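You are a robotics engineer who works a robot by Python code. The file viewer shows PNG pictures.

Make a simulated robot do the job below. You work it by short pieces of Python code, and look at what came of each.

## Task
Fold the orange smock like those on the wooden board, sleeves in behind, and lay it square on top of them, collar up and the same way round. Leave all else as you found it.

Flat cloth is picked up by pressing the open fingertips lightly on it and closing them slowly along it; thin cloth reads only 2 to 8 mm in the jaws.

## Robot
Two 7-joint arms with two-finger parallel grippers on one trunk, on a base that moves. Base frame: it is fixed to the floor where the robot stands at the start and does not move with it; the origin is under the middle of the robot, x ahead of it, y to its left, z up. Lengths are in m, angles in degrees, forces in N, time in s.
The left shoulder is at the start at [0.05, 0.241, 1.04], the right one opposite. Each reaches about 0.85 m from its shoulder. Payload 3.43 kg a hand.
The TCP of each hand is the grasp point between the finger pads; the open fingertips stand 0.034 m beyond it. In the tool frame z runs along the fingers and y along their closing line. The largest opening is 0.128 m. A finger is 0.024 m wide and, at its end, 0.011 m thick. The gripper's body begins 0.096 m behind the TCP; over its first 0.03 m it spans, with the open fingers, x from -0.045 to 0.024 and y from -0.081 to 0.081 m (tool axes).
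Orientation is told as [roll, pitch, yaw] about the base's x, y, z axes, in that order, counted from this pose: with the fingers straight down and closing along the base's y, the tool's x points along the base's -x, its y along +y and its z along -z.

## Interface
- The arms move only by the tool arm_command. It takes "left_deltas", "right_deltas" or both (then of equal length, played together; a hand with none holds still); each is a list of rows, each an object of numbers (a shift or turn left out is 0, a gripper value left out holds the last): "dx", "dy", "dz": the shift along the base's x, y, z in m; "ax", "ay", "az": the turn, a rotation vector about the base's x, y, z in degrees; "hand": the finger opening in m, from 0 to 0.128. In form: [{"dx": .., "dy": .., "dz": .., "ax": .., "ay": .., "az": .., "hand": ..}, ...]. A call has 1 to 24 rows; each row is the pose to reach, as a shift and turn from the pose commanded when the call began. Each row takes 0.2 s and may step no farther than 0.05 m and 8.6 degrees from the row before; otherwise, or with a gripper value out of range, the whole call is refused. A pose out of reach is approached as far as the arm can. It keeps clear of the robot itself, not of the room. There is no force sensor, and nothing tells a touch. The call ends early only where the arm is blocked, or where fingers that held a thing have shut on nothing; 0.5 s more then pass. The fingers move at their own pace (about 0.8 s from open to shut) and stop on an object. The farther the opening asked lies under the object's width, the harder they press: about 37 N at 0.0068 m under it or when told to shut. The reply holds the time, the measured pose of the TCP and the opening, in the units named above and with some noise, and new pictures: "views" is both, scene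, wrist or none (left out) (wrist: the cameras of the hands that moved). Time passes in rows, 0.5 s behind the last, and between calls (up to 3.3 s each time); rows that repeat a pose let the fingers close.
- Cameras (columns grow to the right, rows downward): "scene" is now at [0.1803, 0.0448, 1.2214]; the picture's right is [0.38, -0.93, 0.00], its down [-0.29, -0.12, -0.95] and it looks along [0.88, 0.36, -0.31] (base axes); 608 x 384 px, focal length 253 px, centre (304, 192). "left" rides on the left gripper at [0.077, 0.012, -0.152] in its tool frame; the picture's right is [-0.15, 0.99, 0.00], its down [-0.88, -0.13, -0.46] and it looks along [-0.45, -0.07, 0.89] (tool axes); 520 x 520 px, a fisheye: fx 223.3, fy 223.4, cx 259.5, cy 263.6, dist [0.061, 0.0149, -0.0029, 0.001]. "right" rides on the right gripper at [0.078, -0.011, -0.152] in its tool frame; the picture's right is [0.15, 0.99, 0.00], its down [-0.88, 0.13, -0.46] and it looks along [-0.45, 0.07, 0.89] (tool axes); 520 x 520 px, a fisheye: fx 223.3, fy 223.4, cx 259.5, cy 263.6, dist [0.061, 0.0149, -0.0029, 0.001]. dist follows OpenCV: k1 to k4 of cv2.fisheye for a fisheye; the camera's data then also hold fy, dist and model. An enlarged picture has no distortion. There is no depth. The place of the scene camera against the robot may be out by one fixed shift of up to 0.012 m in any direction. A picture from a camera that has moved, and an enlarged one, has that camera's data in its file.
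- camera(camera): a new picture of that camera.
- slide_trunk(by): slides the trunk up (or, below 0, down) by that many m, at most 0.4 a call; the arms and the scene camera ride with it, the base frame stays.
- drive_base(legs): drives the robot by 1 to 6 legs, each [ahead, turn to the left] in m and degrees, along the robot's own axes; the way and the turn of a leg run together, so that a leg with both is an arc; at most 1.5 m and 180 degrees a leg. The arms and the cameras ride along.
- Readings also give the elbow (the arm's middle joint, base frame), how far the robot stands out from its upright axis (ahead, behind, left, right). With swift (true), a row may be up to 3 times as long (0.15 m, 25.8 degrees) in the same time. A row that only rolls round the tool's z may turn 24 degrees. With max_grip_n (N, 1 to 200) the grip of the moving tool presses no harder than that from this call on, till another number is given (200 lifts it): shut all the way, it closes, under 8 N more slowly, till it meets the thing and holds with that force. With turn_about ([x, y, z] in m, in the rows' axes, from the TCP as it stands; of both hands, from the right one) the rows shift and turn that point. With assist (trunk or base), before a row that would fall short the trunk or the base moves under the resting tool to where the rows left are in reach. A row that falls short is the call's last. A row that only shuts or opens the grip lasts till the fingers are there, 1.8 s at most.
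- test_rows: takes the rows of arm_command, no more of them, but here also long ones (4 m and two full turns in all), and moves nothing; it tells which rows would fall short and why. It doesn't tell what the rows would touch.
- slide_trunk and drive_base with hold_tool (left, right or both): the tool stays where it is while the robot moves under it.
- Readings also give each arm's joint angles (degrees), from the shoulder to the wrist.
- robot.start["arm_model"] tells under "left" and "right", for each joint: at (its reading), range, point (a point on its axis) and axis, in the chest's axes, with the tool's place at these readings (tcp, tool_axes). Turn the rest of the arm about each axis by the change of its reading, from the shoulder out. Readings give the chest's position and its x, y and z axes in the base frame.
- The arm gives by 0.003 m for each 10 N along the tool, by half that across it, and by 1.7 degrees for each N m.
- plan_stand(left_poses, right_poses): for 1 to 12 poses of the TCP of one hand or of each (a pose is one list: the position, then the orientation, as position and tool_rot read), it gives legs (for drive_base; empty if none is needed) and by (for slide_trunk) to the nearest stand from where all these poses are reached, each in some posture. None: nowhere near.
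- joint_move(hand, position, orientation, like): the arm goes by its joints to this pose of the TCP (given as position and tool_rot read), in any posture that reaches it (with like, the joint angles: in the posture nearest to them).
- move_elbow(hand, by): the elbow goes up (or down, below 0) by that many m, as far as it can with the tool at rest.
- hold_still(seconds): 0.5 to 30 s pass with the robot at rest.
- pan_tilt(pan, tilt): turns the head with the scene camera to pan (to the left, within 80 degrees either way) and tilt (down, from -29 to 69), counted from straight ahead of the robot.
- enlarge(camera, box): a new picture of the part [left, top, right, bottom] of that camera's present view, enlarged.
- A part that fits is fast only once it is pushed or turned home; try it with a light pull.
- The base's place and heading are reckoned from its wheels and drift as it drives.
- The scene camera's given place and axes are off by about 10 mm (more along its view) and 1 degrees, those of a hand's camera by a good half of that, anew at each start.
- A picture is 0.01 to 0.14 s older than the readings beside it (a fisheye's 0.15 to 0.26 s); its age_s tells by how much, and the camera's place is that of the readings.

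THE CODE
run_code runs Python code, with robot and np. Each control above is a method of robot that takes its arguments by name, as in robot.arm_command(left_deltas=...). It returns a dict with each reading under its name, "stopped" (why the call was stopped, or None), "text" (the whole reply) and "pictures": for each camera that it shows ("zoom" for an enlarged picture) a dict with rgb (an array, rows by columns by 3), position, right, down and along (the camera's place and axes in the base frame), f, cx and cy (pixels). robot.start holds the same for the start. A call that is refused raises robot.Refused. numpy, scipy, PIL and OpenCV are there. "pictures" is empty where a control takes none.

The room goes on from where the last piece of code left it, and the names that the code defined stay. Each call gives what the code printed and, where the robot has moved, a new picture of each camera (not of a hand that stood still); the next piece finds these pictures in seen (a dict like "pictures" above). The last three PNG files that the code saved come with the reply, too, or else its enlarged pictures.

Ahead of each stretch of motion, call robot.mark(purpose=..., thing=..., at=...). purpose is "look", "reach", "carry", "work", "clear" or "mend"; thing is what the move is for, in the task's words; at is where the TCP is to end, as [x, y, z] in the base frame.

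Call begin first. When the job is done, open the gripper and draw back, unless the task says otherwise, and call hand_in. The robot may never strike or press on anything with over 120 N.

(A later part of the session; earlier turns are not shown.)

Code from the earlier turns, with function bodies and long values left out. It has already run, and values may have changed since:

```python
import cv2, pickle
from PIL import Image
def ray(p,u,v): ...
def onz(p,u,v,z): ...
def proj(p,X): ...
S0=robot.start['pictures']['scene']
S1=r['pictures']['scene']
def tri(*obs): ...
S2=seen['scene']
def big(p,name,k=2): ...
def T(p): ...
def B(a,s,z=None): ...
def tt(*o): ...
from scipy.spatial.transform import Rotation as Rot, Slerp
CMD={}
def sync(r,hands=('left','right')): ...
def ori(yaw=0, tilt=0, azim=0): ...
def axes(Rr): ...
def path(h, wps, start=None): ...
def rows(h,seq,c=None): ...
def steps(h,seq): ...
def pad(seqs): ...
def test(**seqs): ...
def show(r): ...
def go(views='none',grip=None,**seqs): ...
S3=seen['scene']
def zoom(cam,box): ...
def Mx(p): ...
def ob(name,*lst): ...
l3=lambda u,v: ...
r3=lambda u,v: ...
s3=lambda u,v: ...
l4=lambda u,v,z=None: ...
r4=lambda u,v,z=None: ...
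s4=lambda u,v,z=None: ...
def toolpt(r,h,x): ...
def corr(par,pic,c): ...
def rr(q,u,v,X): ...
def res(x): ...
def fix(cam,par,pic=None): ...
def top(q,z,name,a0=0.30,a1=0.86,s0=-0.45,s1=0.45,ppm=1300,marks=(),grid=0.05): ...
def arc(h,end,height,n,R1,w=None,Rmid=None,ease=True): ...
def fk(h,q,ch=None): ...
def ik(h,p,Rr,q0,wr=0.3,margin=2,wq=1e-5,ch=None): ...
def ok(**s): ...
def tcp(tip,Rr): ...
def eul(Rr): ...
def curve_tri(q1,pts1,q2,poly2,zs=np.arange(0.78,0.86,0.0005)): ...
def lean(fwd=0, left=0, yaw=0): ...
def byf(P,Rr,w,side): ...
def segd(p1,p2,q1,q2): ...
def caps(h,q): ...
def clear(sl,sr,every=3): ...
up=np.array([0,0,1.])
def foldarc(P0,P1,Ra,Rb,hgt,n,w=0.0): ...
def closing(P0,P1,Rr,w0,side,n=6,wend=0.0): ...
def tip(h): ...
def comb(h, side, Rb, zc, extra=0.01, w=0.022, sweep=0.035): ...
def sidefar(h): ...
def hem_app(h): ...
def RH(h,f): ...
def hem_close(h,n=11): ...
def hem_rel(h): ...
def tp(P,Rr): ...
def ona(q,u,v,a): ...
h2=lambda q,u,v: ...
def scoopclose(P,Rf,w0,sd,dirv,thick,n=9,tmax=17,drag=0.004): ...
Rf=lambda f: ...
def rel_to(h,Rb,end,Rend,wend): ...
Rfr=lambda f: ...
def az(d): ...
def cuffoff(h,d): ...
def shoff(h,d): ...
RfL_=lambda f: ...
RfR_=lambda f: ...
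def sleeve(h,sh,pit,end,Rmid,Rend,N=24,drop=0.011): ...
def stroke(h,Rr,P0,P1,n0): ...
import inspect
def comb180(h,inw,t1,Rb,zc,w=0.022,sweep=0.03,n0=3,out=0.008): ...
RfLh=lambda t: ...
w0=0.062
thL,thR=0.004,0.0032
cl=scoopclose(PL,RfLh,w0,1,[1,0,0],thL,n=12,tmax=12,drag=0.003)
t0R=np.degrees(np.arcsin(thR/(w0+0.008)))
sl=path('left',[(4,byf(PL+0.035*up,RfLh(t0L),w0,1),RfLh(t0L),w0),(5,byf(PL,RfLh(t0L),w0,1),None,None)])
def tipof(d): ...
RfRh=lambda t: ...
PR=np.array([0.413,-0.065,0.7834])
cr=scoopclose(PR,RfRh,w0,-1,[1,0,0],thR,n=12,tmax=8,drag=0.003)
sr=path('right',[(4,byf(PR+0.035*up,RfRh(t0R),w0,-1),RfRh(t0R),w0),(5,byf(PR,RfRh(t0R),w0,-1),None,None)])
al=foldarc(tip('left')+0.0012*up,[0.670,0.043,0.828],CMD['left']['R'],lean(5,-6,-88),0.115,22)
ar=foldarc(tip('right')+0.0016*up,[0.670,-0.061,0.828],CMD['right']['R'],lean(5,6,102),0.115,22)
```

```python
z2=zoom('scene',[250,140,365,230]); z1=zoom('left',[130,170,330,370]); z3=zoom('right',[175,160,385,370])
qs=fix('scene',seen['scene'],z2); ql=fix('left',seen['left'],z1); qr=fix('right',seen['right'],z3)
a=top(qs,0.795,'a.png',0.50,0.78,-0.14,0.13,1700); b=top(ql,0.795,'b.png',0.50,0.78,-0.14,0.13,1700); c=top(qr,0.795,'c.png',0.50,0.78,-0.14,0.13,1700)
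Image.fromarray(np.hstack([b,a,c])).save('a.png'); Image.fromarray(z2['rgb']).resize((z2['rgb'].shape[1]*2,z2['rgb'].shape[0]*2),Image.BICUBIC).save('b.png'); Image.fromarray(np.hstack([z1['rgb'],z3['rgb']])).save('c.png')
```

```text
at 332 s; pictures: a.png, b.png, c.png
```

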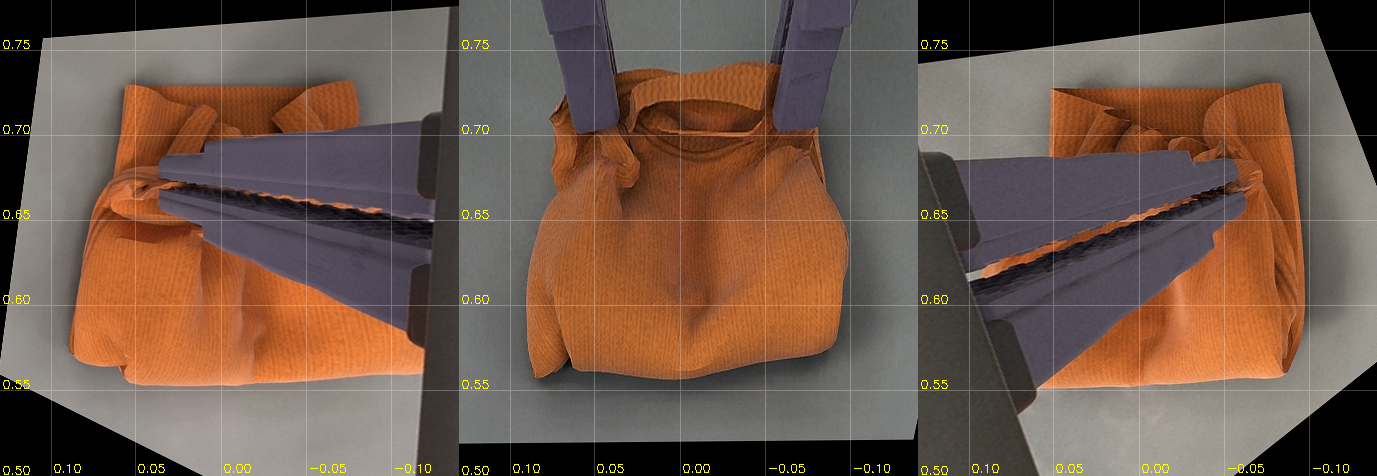

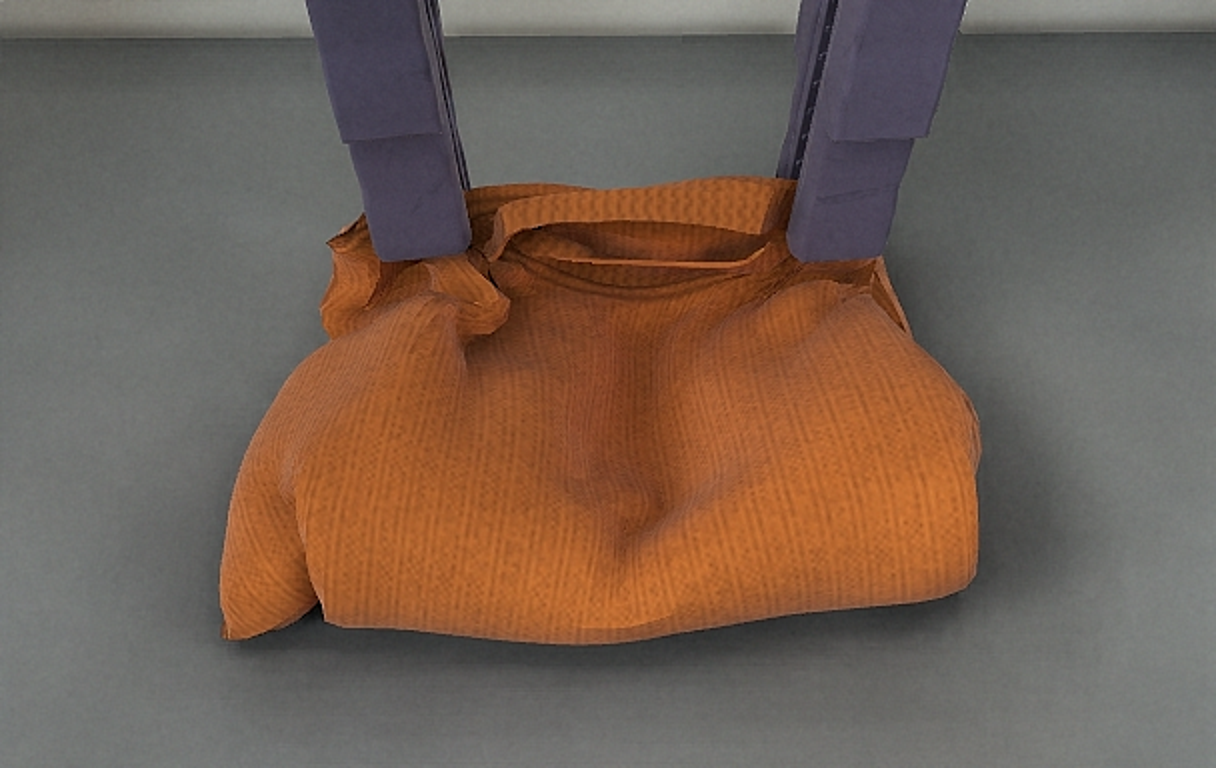

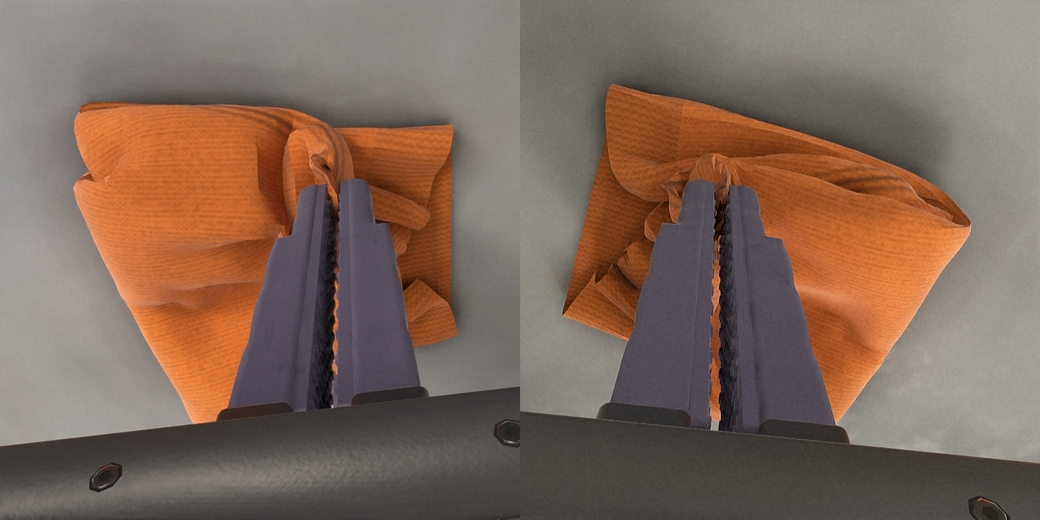

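```python
import os,glob
print(os.getcwd()); fs=sorted(glob.glob('*.png')+glob.glob('*/*.png')); print(len(fs), fs[:400])
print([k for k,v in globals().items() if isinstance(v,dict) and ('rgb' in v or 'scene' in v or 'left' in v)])
print(robot.start['text'][:1500])
```

```text
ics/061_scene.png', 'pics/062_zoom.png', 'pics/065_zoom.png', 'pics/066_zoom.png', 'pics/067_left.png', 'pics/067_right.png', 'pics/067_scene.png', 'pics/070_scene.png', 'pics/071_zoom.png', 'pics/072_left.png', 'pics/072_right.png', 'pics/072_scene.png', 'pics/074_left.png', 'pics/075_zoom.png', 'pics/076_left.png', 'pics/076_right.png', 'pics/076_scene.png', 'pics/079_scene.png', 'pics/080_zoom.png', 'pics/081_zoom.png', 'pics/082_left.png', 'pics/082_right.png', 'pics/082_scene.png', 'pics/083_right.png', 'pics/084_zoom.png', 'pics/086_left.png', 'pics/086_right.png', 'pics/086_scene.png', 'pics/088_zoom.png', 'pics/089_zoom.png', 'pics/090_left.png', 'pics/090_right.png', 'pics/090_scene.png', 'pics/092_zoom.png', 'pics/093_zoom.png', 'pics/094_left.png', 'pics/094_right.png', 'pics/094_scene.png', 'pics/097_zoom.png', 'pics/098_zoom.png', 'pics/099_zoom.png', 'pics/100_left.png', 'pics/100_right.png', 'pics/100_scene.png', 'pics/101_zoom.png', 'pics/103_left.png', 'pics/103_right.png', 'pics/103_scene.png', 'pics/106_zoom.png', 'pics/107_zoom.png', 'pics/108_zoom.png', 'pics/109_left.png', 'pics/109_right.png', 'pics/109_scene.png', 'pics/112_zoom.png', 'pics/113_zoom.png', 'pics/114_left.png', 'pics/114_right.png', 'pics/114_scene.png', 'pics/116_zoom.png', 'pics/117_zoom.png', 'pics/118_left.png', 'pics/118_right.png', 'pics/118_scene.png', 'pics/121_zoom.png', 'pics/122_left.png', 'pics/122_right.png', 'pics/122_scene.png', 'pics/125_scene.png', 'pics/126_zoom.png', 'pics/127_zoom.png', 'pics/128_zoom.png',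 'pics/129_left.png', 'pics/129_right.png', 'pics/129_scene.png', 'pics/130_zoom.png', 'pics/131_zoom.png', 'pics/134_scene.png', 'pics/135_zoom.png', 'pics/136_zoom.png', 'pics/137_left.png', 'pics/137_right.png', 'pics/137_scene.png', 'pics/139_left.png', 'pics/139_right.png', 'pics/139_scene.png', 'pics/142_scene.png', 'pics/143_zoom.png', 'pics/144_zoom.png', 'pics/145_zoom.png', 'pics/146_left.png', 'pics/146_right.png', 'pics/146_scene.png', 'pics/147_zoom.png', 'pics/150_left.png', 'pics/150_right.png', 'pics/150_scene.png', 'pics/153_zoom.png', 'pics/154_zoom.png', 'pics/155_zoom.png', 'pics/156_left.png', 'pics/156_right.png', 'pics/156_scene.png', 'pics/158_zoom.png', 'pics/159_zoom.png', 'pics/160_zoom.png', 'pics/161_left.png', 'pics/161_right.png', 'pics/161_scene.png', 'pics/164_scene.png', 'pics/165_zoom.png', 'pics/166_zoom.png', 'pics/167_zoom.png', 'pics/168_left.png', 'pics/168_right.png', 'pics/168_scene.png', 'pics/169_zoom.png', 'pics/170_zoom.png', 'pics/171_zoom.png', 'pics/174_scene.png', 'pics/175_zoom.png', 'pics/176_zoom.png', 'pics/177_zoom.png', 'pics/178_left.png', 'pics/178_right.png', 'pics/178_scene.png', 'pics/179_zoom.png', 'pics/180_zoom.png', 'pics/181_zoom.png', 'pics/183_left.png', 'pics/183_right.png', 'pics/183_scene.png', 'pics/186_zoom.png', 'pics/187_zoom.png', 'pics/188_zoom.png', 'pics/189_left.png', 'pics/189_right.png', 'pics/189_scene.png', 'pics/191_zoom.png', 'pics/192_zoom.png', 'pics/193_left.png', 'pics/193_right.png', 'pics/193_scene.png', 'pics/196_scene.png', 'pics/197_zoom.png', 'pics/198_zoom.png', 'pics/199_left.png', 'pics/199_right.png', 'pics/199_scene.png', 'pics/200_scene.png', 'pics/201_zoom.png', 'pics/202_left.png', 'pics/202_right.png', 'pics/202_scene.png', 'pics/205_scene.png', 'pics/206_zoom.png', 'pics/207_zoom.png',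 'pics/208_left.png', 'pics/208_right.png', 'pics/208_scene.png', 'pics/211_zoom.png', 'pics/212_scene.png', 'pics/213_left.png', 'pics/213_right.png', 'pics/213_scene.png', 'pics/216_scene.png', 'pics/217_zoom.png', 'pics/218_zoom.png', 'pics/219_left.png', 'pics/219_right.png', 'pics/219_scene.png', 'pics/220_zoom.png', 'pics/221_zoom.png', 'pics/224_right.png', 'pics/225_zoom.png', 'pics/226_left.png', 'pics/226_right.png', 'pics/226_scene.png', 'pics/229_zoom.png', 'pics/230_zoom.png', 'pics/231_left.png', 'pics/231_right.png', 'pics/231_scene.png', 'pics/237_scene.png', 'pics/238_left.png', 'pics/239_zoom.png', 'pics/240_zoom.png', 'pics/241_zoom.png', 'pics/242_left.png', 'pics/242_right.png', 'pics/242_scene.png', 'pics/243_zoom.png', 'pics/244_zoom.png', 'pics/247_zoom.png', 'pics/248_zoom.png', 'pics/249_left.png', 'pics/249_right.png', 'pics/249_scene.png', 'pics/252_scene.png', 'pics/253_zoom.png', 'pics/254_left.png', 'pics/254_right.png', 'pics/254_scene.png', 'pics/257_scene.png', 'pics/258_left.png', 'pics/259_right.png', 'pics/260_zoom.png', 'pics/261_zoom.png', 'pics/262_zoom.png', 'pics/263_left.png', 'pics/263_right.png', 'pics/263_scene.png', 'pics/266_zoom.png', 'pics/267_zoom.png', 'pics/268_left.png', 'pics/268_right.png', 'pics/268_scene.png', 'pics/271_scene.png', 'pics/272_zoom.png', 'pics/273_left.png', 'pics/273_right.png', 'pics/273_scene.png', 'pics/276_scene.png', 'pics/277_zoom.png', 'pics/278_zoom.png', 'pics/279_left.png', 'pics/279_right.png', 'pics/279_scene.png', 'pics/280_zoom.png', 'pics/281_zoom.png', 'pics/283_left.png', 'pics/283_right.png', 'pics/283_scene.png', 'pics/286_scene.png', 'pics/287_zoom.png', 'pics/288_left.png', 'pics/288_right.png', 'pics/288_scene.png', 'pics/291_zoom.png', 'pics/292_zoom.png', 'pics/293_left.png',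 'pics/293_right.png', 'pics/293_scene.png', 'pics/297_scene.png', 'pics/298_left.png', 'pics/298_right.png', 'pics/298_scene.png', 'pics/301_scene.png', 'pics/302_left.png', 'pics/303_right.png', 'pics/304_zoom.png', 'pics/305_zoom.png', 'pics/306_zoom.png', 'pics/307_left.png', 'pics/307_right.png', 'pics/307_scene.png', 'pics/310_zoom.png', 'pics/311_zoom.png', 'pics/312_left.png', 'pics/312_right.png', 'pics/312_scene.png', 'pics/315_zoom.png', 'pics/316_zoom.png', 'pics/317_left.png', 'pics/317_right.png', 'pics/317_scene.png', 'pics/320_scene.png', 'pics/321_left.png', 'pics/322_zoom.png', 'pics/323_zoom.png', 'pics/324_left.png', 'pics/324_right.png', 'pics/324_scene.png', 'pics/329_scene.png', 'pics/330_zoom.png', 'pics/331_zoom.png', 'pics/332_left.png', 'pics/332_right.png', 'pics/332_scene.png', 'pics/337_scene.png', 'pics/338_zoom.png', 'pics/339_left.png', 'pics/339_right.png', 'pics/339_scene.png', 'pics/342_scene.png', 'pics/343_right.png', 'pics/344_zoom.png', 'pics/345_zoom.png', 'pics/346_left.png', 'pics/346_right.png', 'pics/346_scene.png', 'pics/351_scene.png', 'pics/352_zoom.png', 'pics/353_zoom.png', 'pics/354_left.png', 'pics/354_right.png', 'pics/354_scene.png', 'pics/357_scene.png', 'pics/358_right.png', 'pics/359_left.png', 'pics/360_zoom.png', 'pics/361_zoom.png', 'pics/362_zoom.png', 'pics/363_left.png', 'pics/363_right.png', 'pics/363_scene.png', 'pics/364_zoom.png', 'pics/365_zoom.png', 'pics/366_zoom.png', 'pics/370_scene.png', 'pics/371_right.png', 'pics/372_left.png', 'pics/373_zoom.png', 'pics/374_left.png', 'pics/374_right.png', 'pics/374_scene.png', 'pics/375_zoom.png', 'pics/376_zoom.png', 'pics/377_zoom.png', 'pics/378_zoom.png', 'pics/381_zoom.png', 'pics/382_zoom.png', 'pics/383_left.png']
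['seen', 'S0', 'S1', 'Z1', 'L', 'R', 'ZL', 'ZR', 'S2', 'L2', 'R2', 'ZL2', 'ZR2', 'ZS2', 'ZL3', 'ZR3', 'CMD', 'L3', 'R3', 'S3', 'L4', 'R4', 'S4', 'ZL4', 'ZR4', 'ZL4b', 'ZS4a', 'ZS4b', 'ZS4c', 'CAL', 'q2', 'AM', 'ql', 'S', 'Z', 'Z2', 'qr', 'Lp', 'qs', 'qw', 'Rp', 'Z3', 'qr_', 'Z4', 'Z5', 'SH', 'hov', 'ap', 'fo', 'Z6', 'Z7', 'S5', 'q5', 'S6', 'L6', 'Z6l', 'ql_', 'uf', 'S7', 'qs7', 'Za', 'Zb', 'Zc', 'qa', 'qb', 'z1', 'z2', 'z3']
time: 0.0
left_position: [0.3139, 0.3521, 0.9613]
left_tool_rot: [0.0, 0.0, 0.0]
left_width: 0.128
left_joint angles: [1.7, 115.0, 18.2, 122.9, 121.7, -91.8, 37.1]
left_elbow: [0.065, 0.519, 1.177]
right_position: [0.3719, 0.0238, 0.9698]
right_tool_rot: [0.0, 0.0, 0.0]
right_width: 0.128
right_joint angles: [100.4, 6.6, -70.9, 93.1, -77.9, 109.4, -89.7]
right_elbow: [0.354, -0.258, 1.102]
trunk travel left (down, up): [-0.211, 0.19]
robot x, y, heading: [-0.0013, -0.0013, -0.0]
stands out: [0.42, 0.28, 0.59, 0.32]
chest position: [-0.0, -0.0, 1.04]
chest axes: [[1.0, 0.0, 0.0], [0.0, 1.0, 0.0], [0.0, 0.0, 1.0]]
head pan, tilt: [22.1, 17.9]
at 332 s; pictures: none, as the robot has not moved
```

```python
import json
fs=sorted(glob.glob('pics/*_left.png')+glob.glob('pics/*_right.png'))
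im=Image.open(fs[0]); print(fs[0],im.info)
sc=[]
for f in fs:
    x=np.array(Image.open(f).convert('RGB')).astype(int); teal=((x[...,1]>x[...,0]+25)&(x[...,2]>x[...,0]+25)&(abs(x[...,1]-x[...,2])<22)).sum(); sc.append((int(teal),f))
sc.sort(reverse=True); print(sc[:24])
sel=[f for _,f in sc[:18]]+fs[:6]
ims=[]
for f in sel:
    x=np.array(Image.open(f).convert('RGB').resize((260,260))); cv2.putText(x,f[5:-4],(2,14),0,0.5,(255,255,0),1); ims.append(x)
Image.fromarray(np.vstack([np.hstack(ims[i:i+6]) for i in range(0,24,6)])).save('a.png')
```

```text
pics/000_left.png {}
[(11228, 'pics/442_left.png'), (10648, 'pics/447_left.png'), (8781, 'pics/242_left.png'), (8768, 'pics/238_left.png'), (8129, 'pics/453_left.png'), (7298, 'pics/447_right.png'), (6904, 'pics/150_right.png'), (6542, 'pics/249_right.png'), (6525, 'pics/005_left.png'), (6487, 'pics/001_left.png'), (6482, 'pics/000_left.png'), (6469, 'pics/219_left.png'), (6464, 'pics/453_right.png'), (6325, 'pics/442_right.png'), (5954, 'pics/242_right.png'), (5849, 'pics/224_right.png'), (5848, 'pics/263_right.png'), (5180, 'pics/021_left.png'), (5139, 'pics/013_left.png'), (5046, 'pics/263_left.png'), (4983, 'pics/258_left.png'), (4863, 'pics/371_right.png'), (4859, 'pics/458_right.png'), (4841, 'pics/005_right.png')]
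at 332 s; pictures: a.png
```

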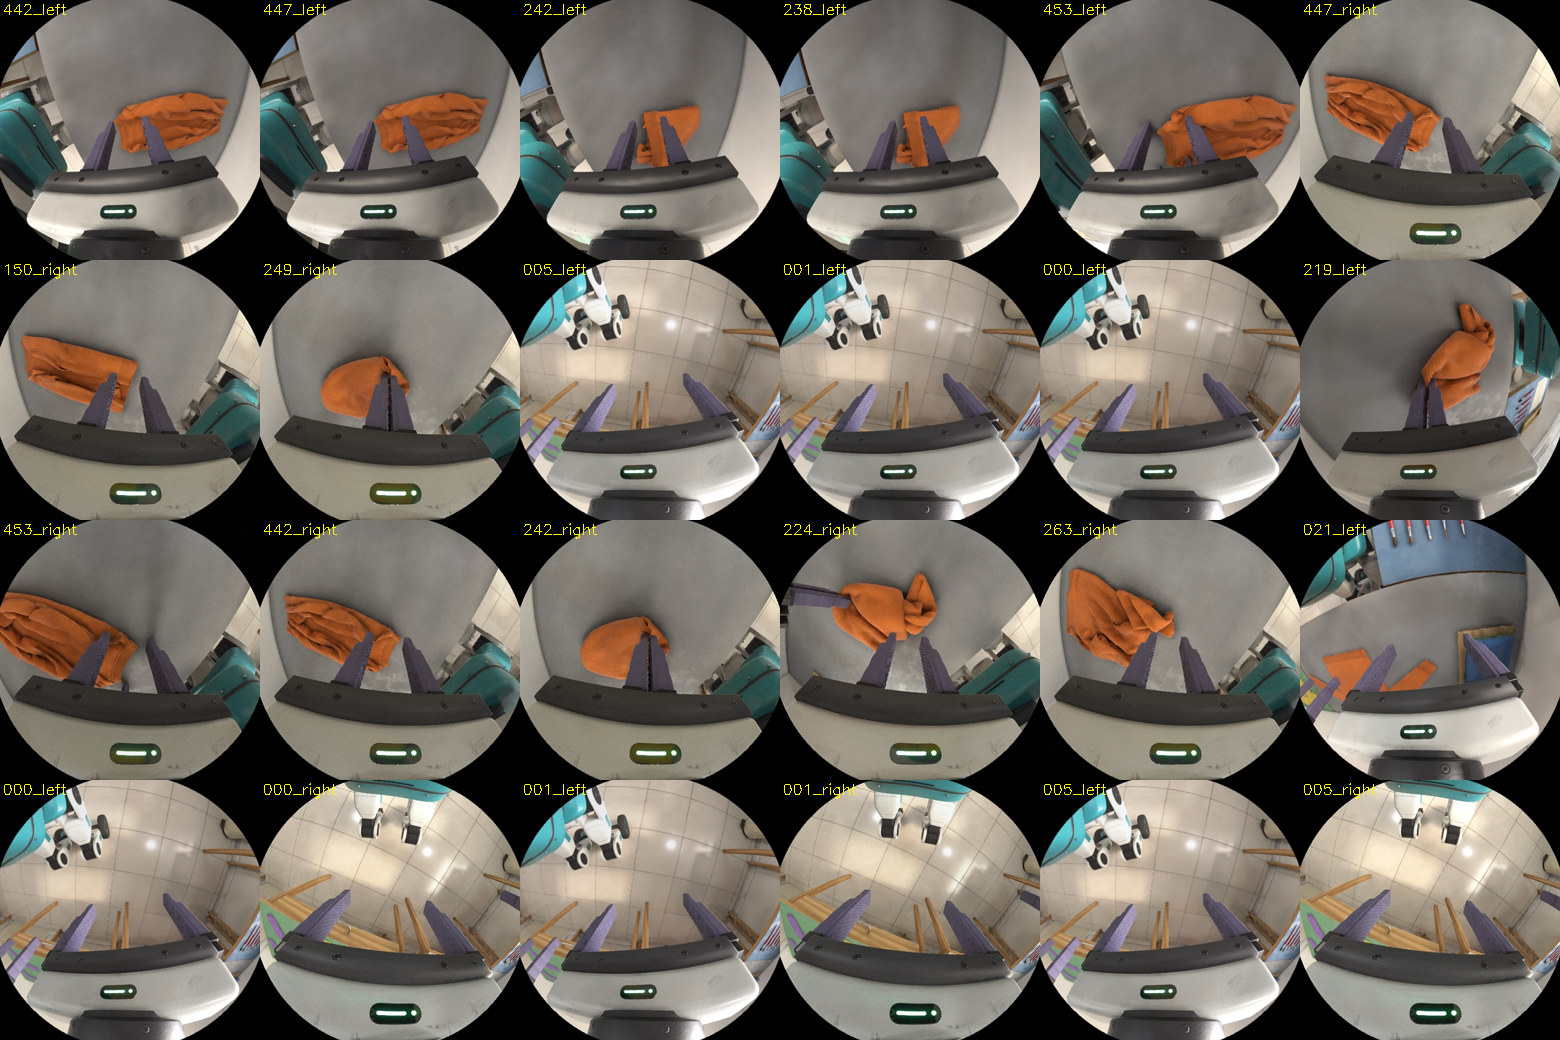

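```python
P0=robot.start['pictures']; 
a=Image.fromarray(P0['left']['rgb']).crop((0,0,300,260)).resize((900,780),Image.BICUBIC); b=Image.fromarray(P0['right']['rgb']).crop((130,0,430,260)).resize((900,780),Image.BICUBIC)
Image.fromarray(np.hstack([np.array(a),np.array(b)])).save('a.png')
Image.open('pics/021_left.png').resize((1040,1040),Image.BICUBIC).save('b.png')
a=Image.open('pics/442_left.png').crop((0,40,200,400)).resize((600,1080),Image.BICUBIC); b=Image.open('pics/442_right.png').crop((320,90,520,450)).resize((600,1080),Image.BICUBIC)
Image.fromarray(np.hstack([np.array(a),np.array(b)])).save('c.png')
```

```text
at 332 s; pictures: a.png, b.png, c.png
```

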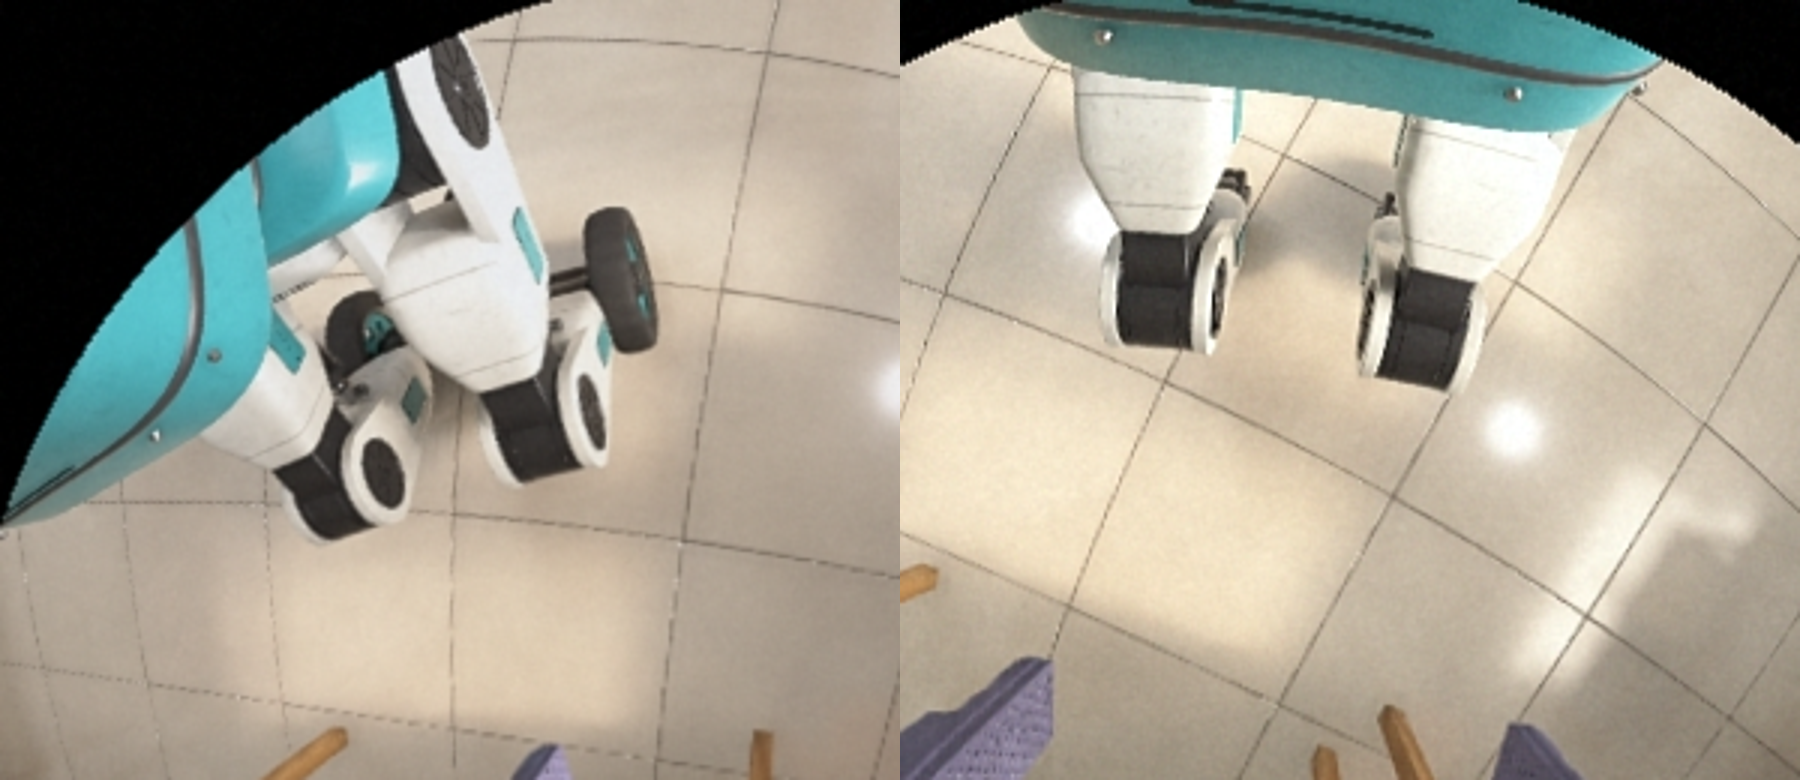

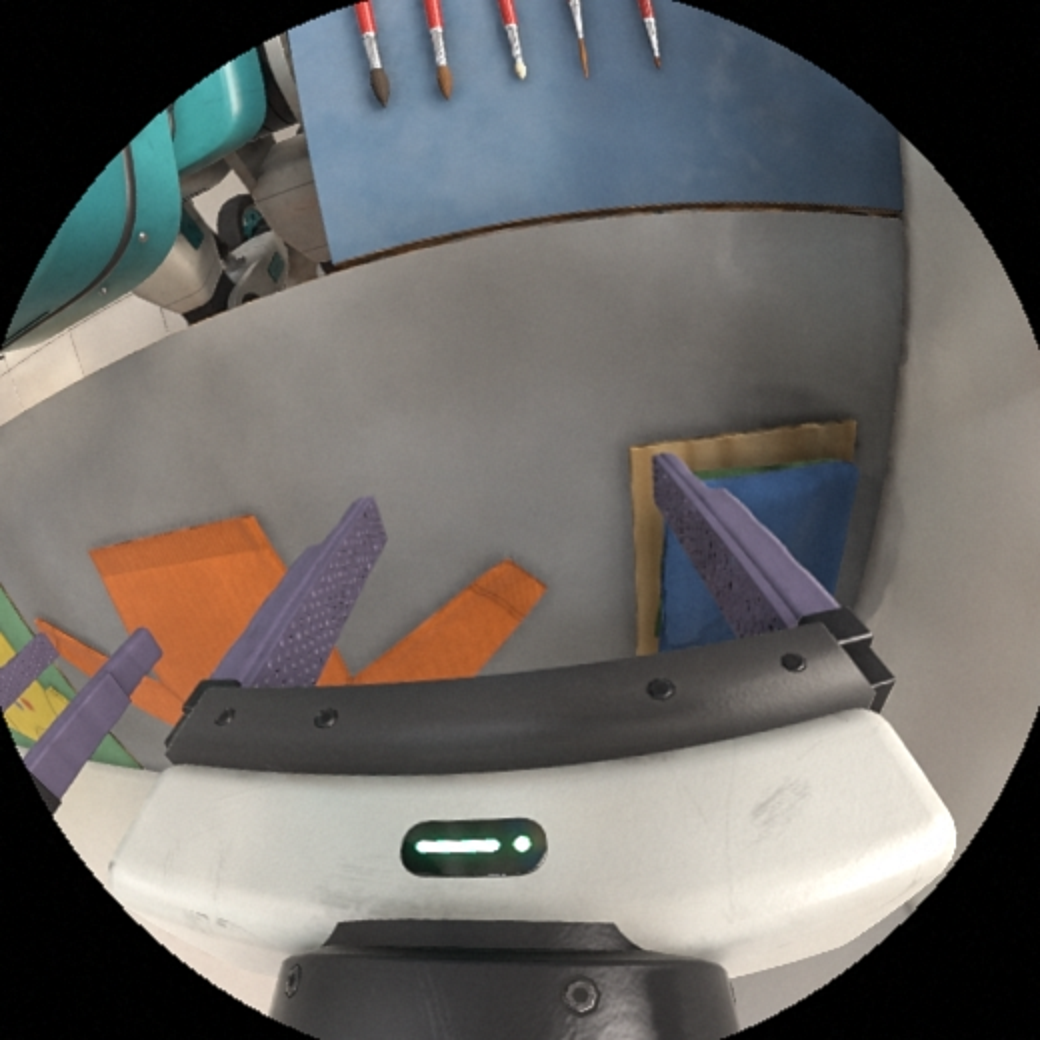

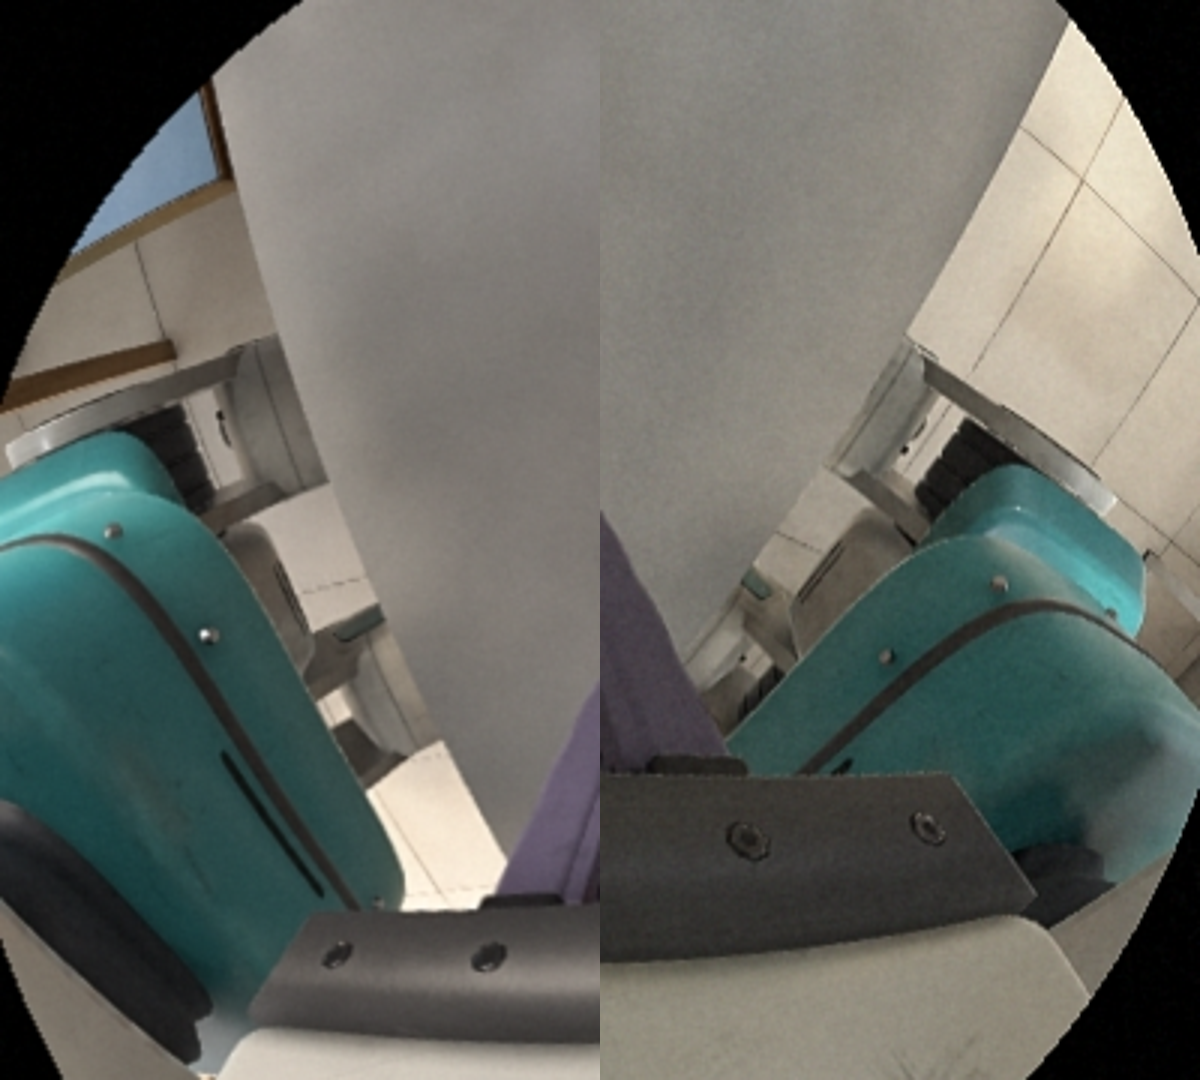

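```python
qL,qR=P0['left'],P0['right']
def t2(a,b):
    return tri([(qL,)+a,(qR,)+b]) if 'args' not in inspect.signature(tri).parameters and len(inspect.signature(tri).parameters)==1 and list(inspect.signature(tri).parameters.values())[0].kind!=2 else tri((qL,)+a,(qR,)+b)
try:
    print('left knee outer front',t2((590/3,468/3),((1455-900)/3+130,392/3)))
    print('left knee inner front',t2((515/3,487/3),((1365-900)/3+130,375/3)))
    print('right knee outer front',t2((322/3,543/3),((1112-900)/3+130,346/3)))
    print('chest screw left',t2((155/3,436/3),((1514-900)/3+130,93/3)))
    print('chest screw side',t2((215/3,356/3),((1638-900)/3+130,88/3)))
except Exception as e: print(e)
for z in (0.08,0.1): print('wheel',onz(qL,655/3,290/3,z),onz(qL,635/3,352/3,z),onz(qL,610/3,208/3,z))
for z in (0.6,0.66,0.72): print('hip',z,onz(qL,488/3,125/3,z),onz(qL,540/3,250/3,z-0.1))
```

```text
left knee outer front (array([0.193 , 0.1677, 0.3951]), array([0.0076, 0.0076]))
left knee inner front (array([0.1925, 0.0754, 0.3787]), array([0.0083, 0.0083]))
right knee outer front (array([ 0.1923, -0.189 ,  0.3791]), array([0.0063, 0.0063]))
chest screw left (array([0.1362, 0.074 , 0.8451]), array([0.0093, 0.0093]))
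chest screw side (array([0.1154, 0.1231, 0.8447]), array([0.0091, 0.0091]))
wheel [-0.05403163  0.22731834  0.08      ] [0.03008366 0.18347237 0.08      ] [-0.19128459  0.18349121  0.08      ]
wheel [-0.04840076  0.2299377   0.1       ] [0.03408707 0.18694007 0.1       ] [-0.18299815  0.18695853  0.1       ]
hip 0.6 [-0.06810349  0.19496118  0.6       ] [0.00398167 0.19008804 0.5       ]
hip 0.66 [-0.0324675   0.21455302  0.66      ] [0.02676333 0.2069639  0.56      ]
hip 0.72 [0.0031685  0.23414486 0.72      ] [0.04954498 0.22383976 0.62      ]
at 332 s; pictures: none, as the robot has not moved
```

```python
fs=sorted(glob.glob('pics/0[0-2]*.png')); print(fs)
for k in ['S0','S1','S2','S3','Z1','L','L2','L3']:
    v=globals()[k]; print(k, np.round(v['position'],3) if 'position' in v else list(v), np.round(v['along'],2) if 'along' in v else '')
Image.fromarray(np.vstack([np.hstack([S0['rgb'],S1['rgb']]),np.hstack([S2['rgb'],S3['rgb']])])).save('a.png')
Image.open('pics/013_left.png').resize((1040,1040),Image.BICUBIC).save('b.png')
```

```text
['pics/000_left.png', 'pics/000_right.png', 'pics/000_scene.png', 'pics/001_left.png', 'pics/001_right.png', 'pics/001_scene.png', 'pics/002_zoom.png', 'pics/003_zoom.png', 'pics/004_scene.png', 'pics/005_left.png', 'pics/005_right.png', 'pics/005_scene.png', 'pics/006_zoom.png', 'pics/007_zoom.png', 'pics/008_zoom.png', 'pics/009_zoom.png', 'pics/010_zoom.png', 'pics/011_scene.png', 'pics/012_scene.png', 'pics/013_left.png', 'pics/013_right.png', 'pics/013_scene.png', 'pics/014_zoom.png', 'pics/015_zoom.png', 'pics/016_zoom.png', 'pics/017_zoom.png', 'pics/018_zoom.png', 'pics/019_scene.png', 'pics/021_left.png', 'pics/021_right.png', 'pics/021_scene.png', 'pics/023_scene.png', 'pics/024_left.png', 'pics/024_right.png', 'pics/024_scene.png',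 'pics/025_zoom.png', 'pics/026_zoom.png', 'pics/027_zoom.png', 'pics/028_zoom.png', 'pics/029_zoom.png']
S0 [0.18  0.045 1.221] [ 0.88  0.36 -0.31]
S1 [0.154 0.075 1.193] [ 0.63  0.57 -0.53]
S2 [0.732 0.708 1.178] [ 0.76 -0.06 -0.64]
S3 [0.773 0.693 1.178] [ 0.76 -0.06 -0.64]
Z1 [1.294 0.59  0.976] [-0.32  0.15 -0.93]
L [0.237 0.363 1.114] [ 0.45 -0.07 -0.89]
L2 [0.905 1.002 1.113] [ 0.4  -0.22 -0.89]
L3 [0.946 0.987 1.113] [ 0.4  -0.22 -0.89]
at 332 s; pictures: a.png, b.png
```

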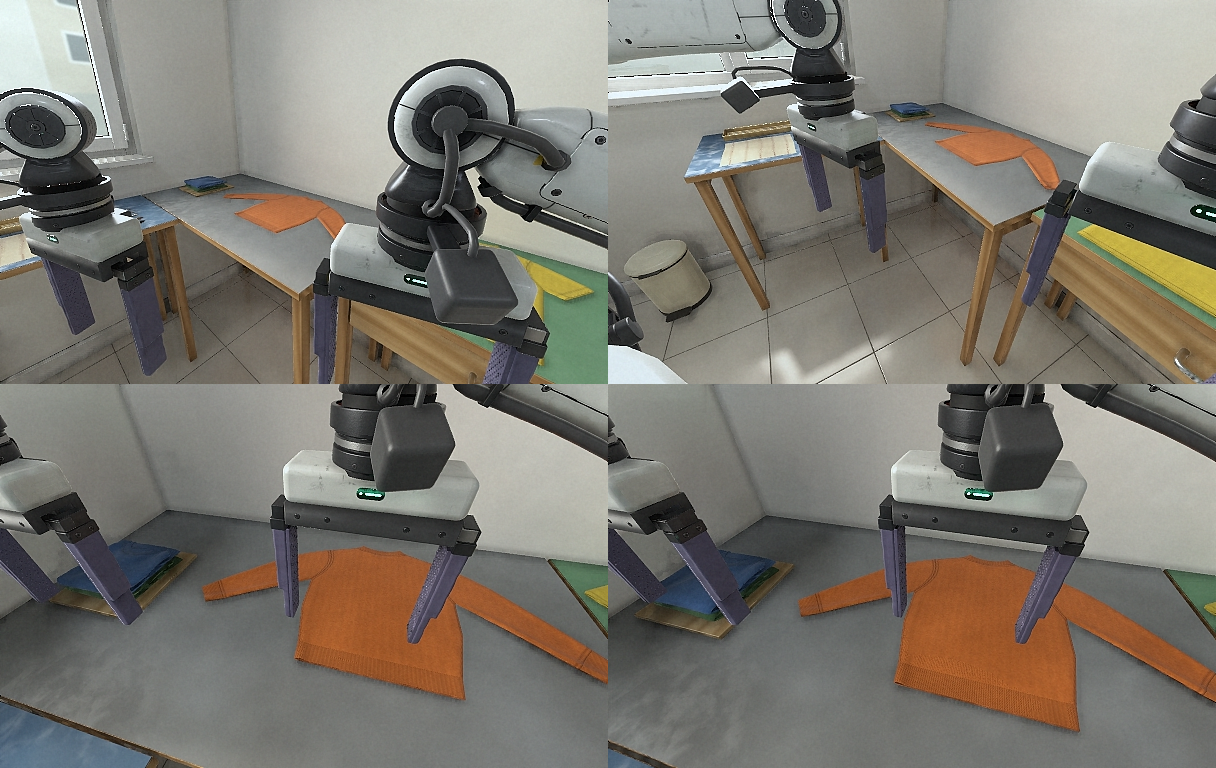

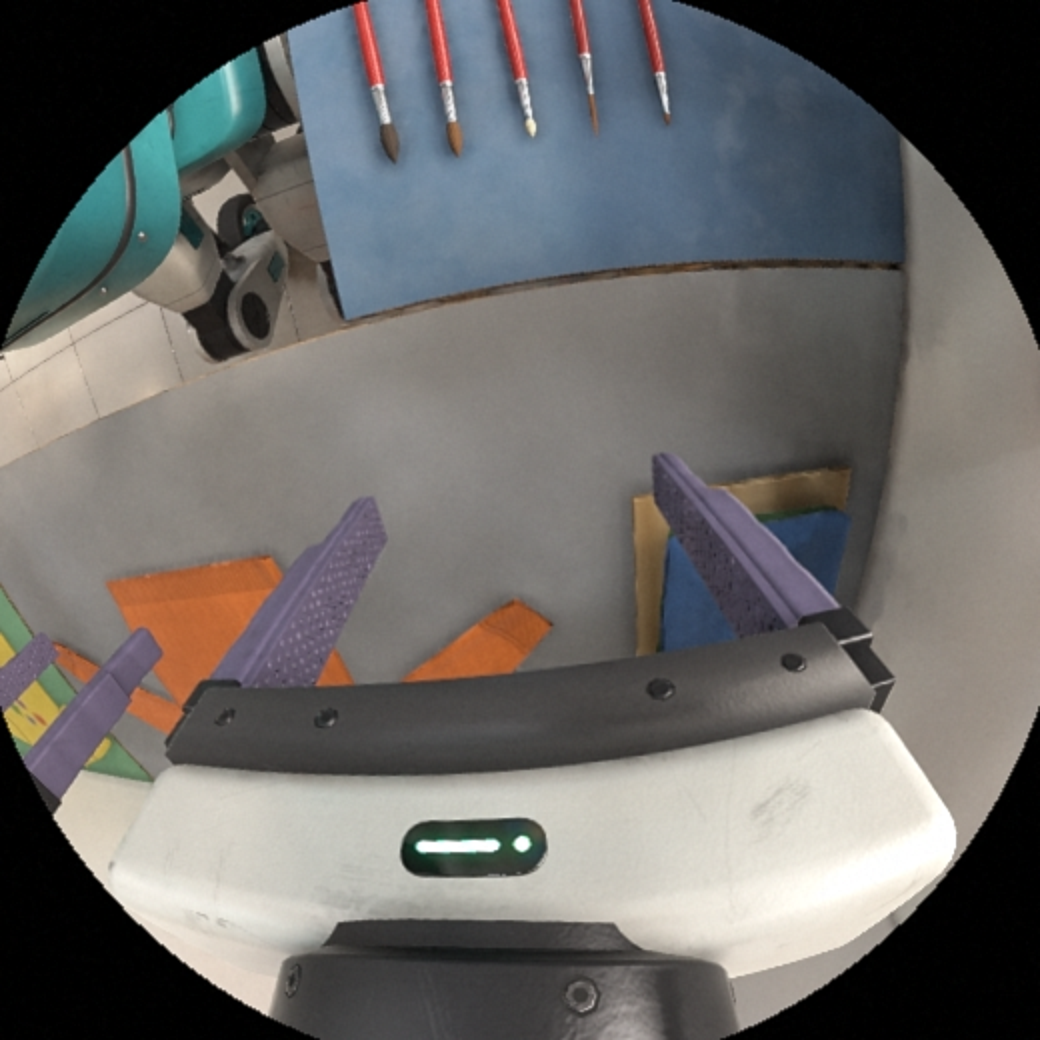

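```python
x=Image.fromarray(S0['rgb']).crop((130,190,250,384)).resize((600,970),Image.BICUBIC); x.save('a.png')
q=fix('scene',S0)
for uv in [(188,361),(192,363),(197,360)]: print('foot',uv,T(onz(q,*uv,0)).round(3))
for uv in [(177,220),(150,227)]: print('corner',uv,T(onz(q,*uv,0.78)).round(3))
q=fix('scene',S1)
for uv in [(884-608,262),(888-608,261),(763-608,308),(768-608,309)]: print('foot1',uv,T(onz(q,*uv,0)).round(3))
print('corner1',T(onz(q,685-608,178,0.78)).round(3))
```

```text
foot (188, 361) [0.184 0.287 0.   ]
foot (192, 363) [0.193 0.261 0.   ]
foot (197, 360) [0.218 0.258 0.   ]
corner (177, 220) [0.229 0.24  0.78 ]
corner (150, 227) [0.132 0.25  0.78 ]
foot1 (276, 262) [0.195 0.269 0.   ]
foot1 (280, 261) [0.22  0.265 0.   ]
foot1 (155, 308) [-0.466  0.275  0.   ]
foot1 (160, 309) [-0.444  0.257  0.   ]
corner1 [-0.477  0.234  0.78 ]
at 332 s; pictures: a.png
```

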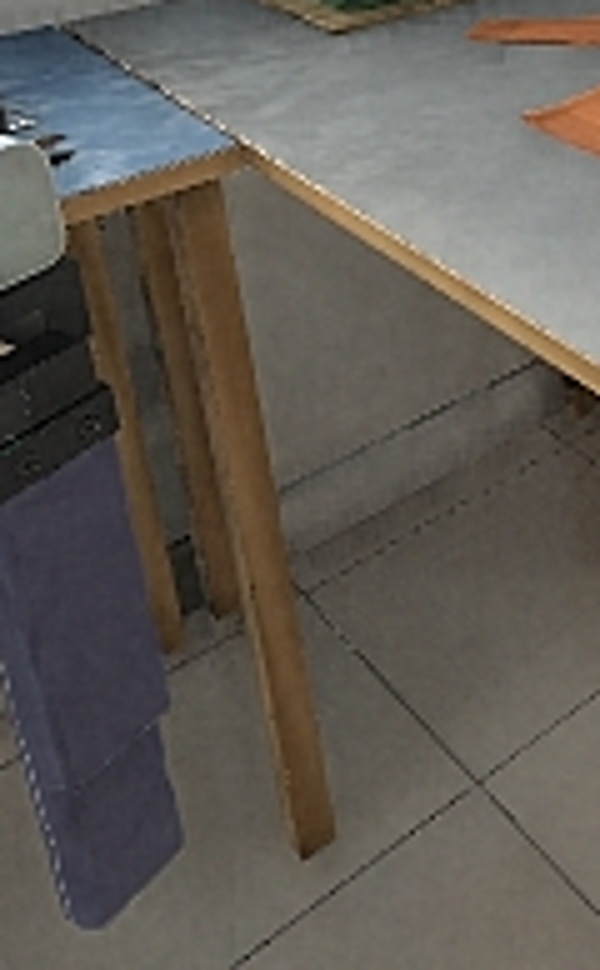

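```python
C0=np.array([0.043,0.002,0.]); CH=np.array([0.043,0.0016,1.04])
def Rz(d): return Rot.from_euler('z',d,degrees=True)
def Rs(th,psi,yaw): return Rz(psi)*lean(th,0,yaw)
def torob(p,Rr,c,beta): 
    return C0+Rz(-beta).apply(np.array(p)-np.array([c[0],c[1],0])), Rz(-beta)*Rr
def clr2(ql_,qr_): return min((round(float(segd(a[1],a[2],b[1],b[2])-a[3]-b[3]),3),a[0],b[0]) for a in caps('left',ql_) for b in caps('right',qr_))
cN,bN=(-0.013,-0.017),37
def evalT(psL,psR,yR,yL=-90,half=0.054):
    q={'left':np.array([95,15,-90,100,80,-60,0.]),'right':np.array([100,25,-95,110,-90,60,120. if yR==90 else -40.])}
    for name,(a,s,z),th,c,b in [('pick',(0.595,-0.008,0.79),48,C0,0),('lift',(0.58,-0.008,1.03),62,C0,0),('over',(0.565,0.543,1.01),62,cN,bN),('mid',(0.51,0.543,0.92),62,cN,bN),('place',(0.45,0.543,0.842),62,cN,bN),('out',(0.39,0.51,0.85),62,cN,bN)]:
        o=[]
        for h,sg,ps,y in (('left',1,psL,yL),('right',-1,psR,yR)):
            Rr=Rs(th,ps,y); p,R_=torob(tcp([a,s+sg*half,z],Rr),Rr,c,b); q[h],e,er,_,pts=ik(h,p,R_,q[h]); o.append((e,er,q[h].round(0).astype(int).tolist(),round(float(pts[3][2]),2)))
        print(name,clr2(q['left'],q['right']),o)
for args in [(15,40,90),(20,40,90),(10,45,-90)]:
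    print(args); evalT(*args)
```

```text
(15, 40, 90)
pick (0.039, 'body', 'body') [(0.0, 0.0, [99, 9, -112, 105, 49, -89, 28], 1.08), (0.0, 0.0, [82, 49, -94, 116, -130, 43, 133], 1.01)]
lift (0.054, 'body', 'body') [(0.0, 0.0, [121, 11, -96, 110, 61, -103, 18], 1.2), (0.0, 0.0, [102, 55, -79, 123, -108, 51, 130], 1.08)]
over (0.054, 'body', 'body') [(0.0, 0.0, [96, 24, -80, 51, 79, -41, -83], 1.07), (0.0, 0.0, [102, -5, -92, 52, -133, 62, 156], 1.11)]
mid (0.053, 'body', 'body') [(0.0, 0.0, [86, 38, -81, 72, 66, -35, -69], 1.02), (0.0, 0.0, [93, -5, -94, 64, -146, 68, 170], 1.06)]
place (0.051, 'body', 'body') [(0.0, 0.0, [75, 48, -80, 85, 54, -28, -60], 0.99), (0.0039, 1.7, [78, -9, -86, 66, -162, 75, 170], 0.98)]
out (0.048, 'body', 'body') [(0.0, 0.0, [71, 60, -77, 103, 46, -33, -50], 0.99), (0.0101, 4.2, [77, -8, -84, 80, -162, 87, 170], 0.97)]
(20, 40, 90)
pick (0.032, 'body', 'body') [(0.0, 0.0, [99, 6, -112, 102, 52, -91, 31], 1.08), (0.0, 0.0, [82, 49, -94, 116, -130, 43, 133], 1.01)]
lift (0.044, 'body', 'body') [(0.0, 0.0, [122, 7, -97, 106, 63, -105, 21], 1.2), (0.0, 0.0, [102, 55, -79, 123, -108, 51, 130], 1.08)]
over (0.044, 'body', 'body') [(0.0, 0.0, [99, 23, -88, 54, 74, -40, -69], 1.09), (0.0, 0.0, [102, -5, -92, 52, -133, 62, 156], 1.11)]
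mid (0.044, 'body', 'body') [(0.0, 0.0, [90, 37, -89, 75, 57, -35, -53], 1.04), (0.0, 0.0, [93, -5, -94, 64, -146, 68, 170], 1.06)]
place (0.042, 'body', 'body') [(0.0, 0.0, [79, 48, -86, 87, 42, -32, -42], 1.0), (0.0039, 1.7, [78, -9, -86, 66, -162, 75, 170], 0.98)]
out (0.038, 'body', 'body') [(0.0, 0.0, [76, 59, -84, 105, 35, -37, -35], 1.0), (0.0101, 4.2, [77, -8, -84, 80, -162, 87, 170], 0.97)]
(10, 45, -90)
pick (0.046, 'wrist', 'cam') [(0.0, 0.0, [98, 13, -111, 108, 45, -86, 25], 1.08), (0.0, 0.0, [88, 49, -101, 113, -122, 36, -55], 1.03)]
lift (0.057, 'wrist', 'cam') [(0.0, 0.0, [120, 15, -95, 114, 59, -100, 15], 1.19), (0.0, 0.0, [106, 57, -86, 120, -99, 44, -61], 1.09)]
over (0.058, 'wrist', 'cam') [(0.0, 0.0, [92, 22, -71, 46, 83, -44, -97], 1.06), (0.0, 0.0, [105, -1, -96, 56, -127, 56, -25], 1.12)]
mid (0.057, 'wrist', 'cam') [(0.0, 0.0, [81, 37, -73, 68, 76, -36, -86], 1.01), (0.0, 0.0, [98, -2, -101, 68, -140, 60, -8], 1.08)]
place (0.057, 'wrist', 'cam') [(0.0, 0.0, [71, 48, -74, 81, 69, -28, -81], 0.97), (0.0, 0.0, [91, -6, -106, 72, -149, 65, 4], 1.04)]
out (0.057, 'wrist', 'cam') [(0.0, 0.0, [67, 60, -71, 100, 59, -30, -68], 0.98), (0.0, 0.0, [93, -6, -105, 86, -150, 77, 10], 1.05)]
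at 332 s; pictures: none, as the robot has not moved
```

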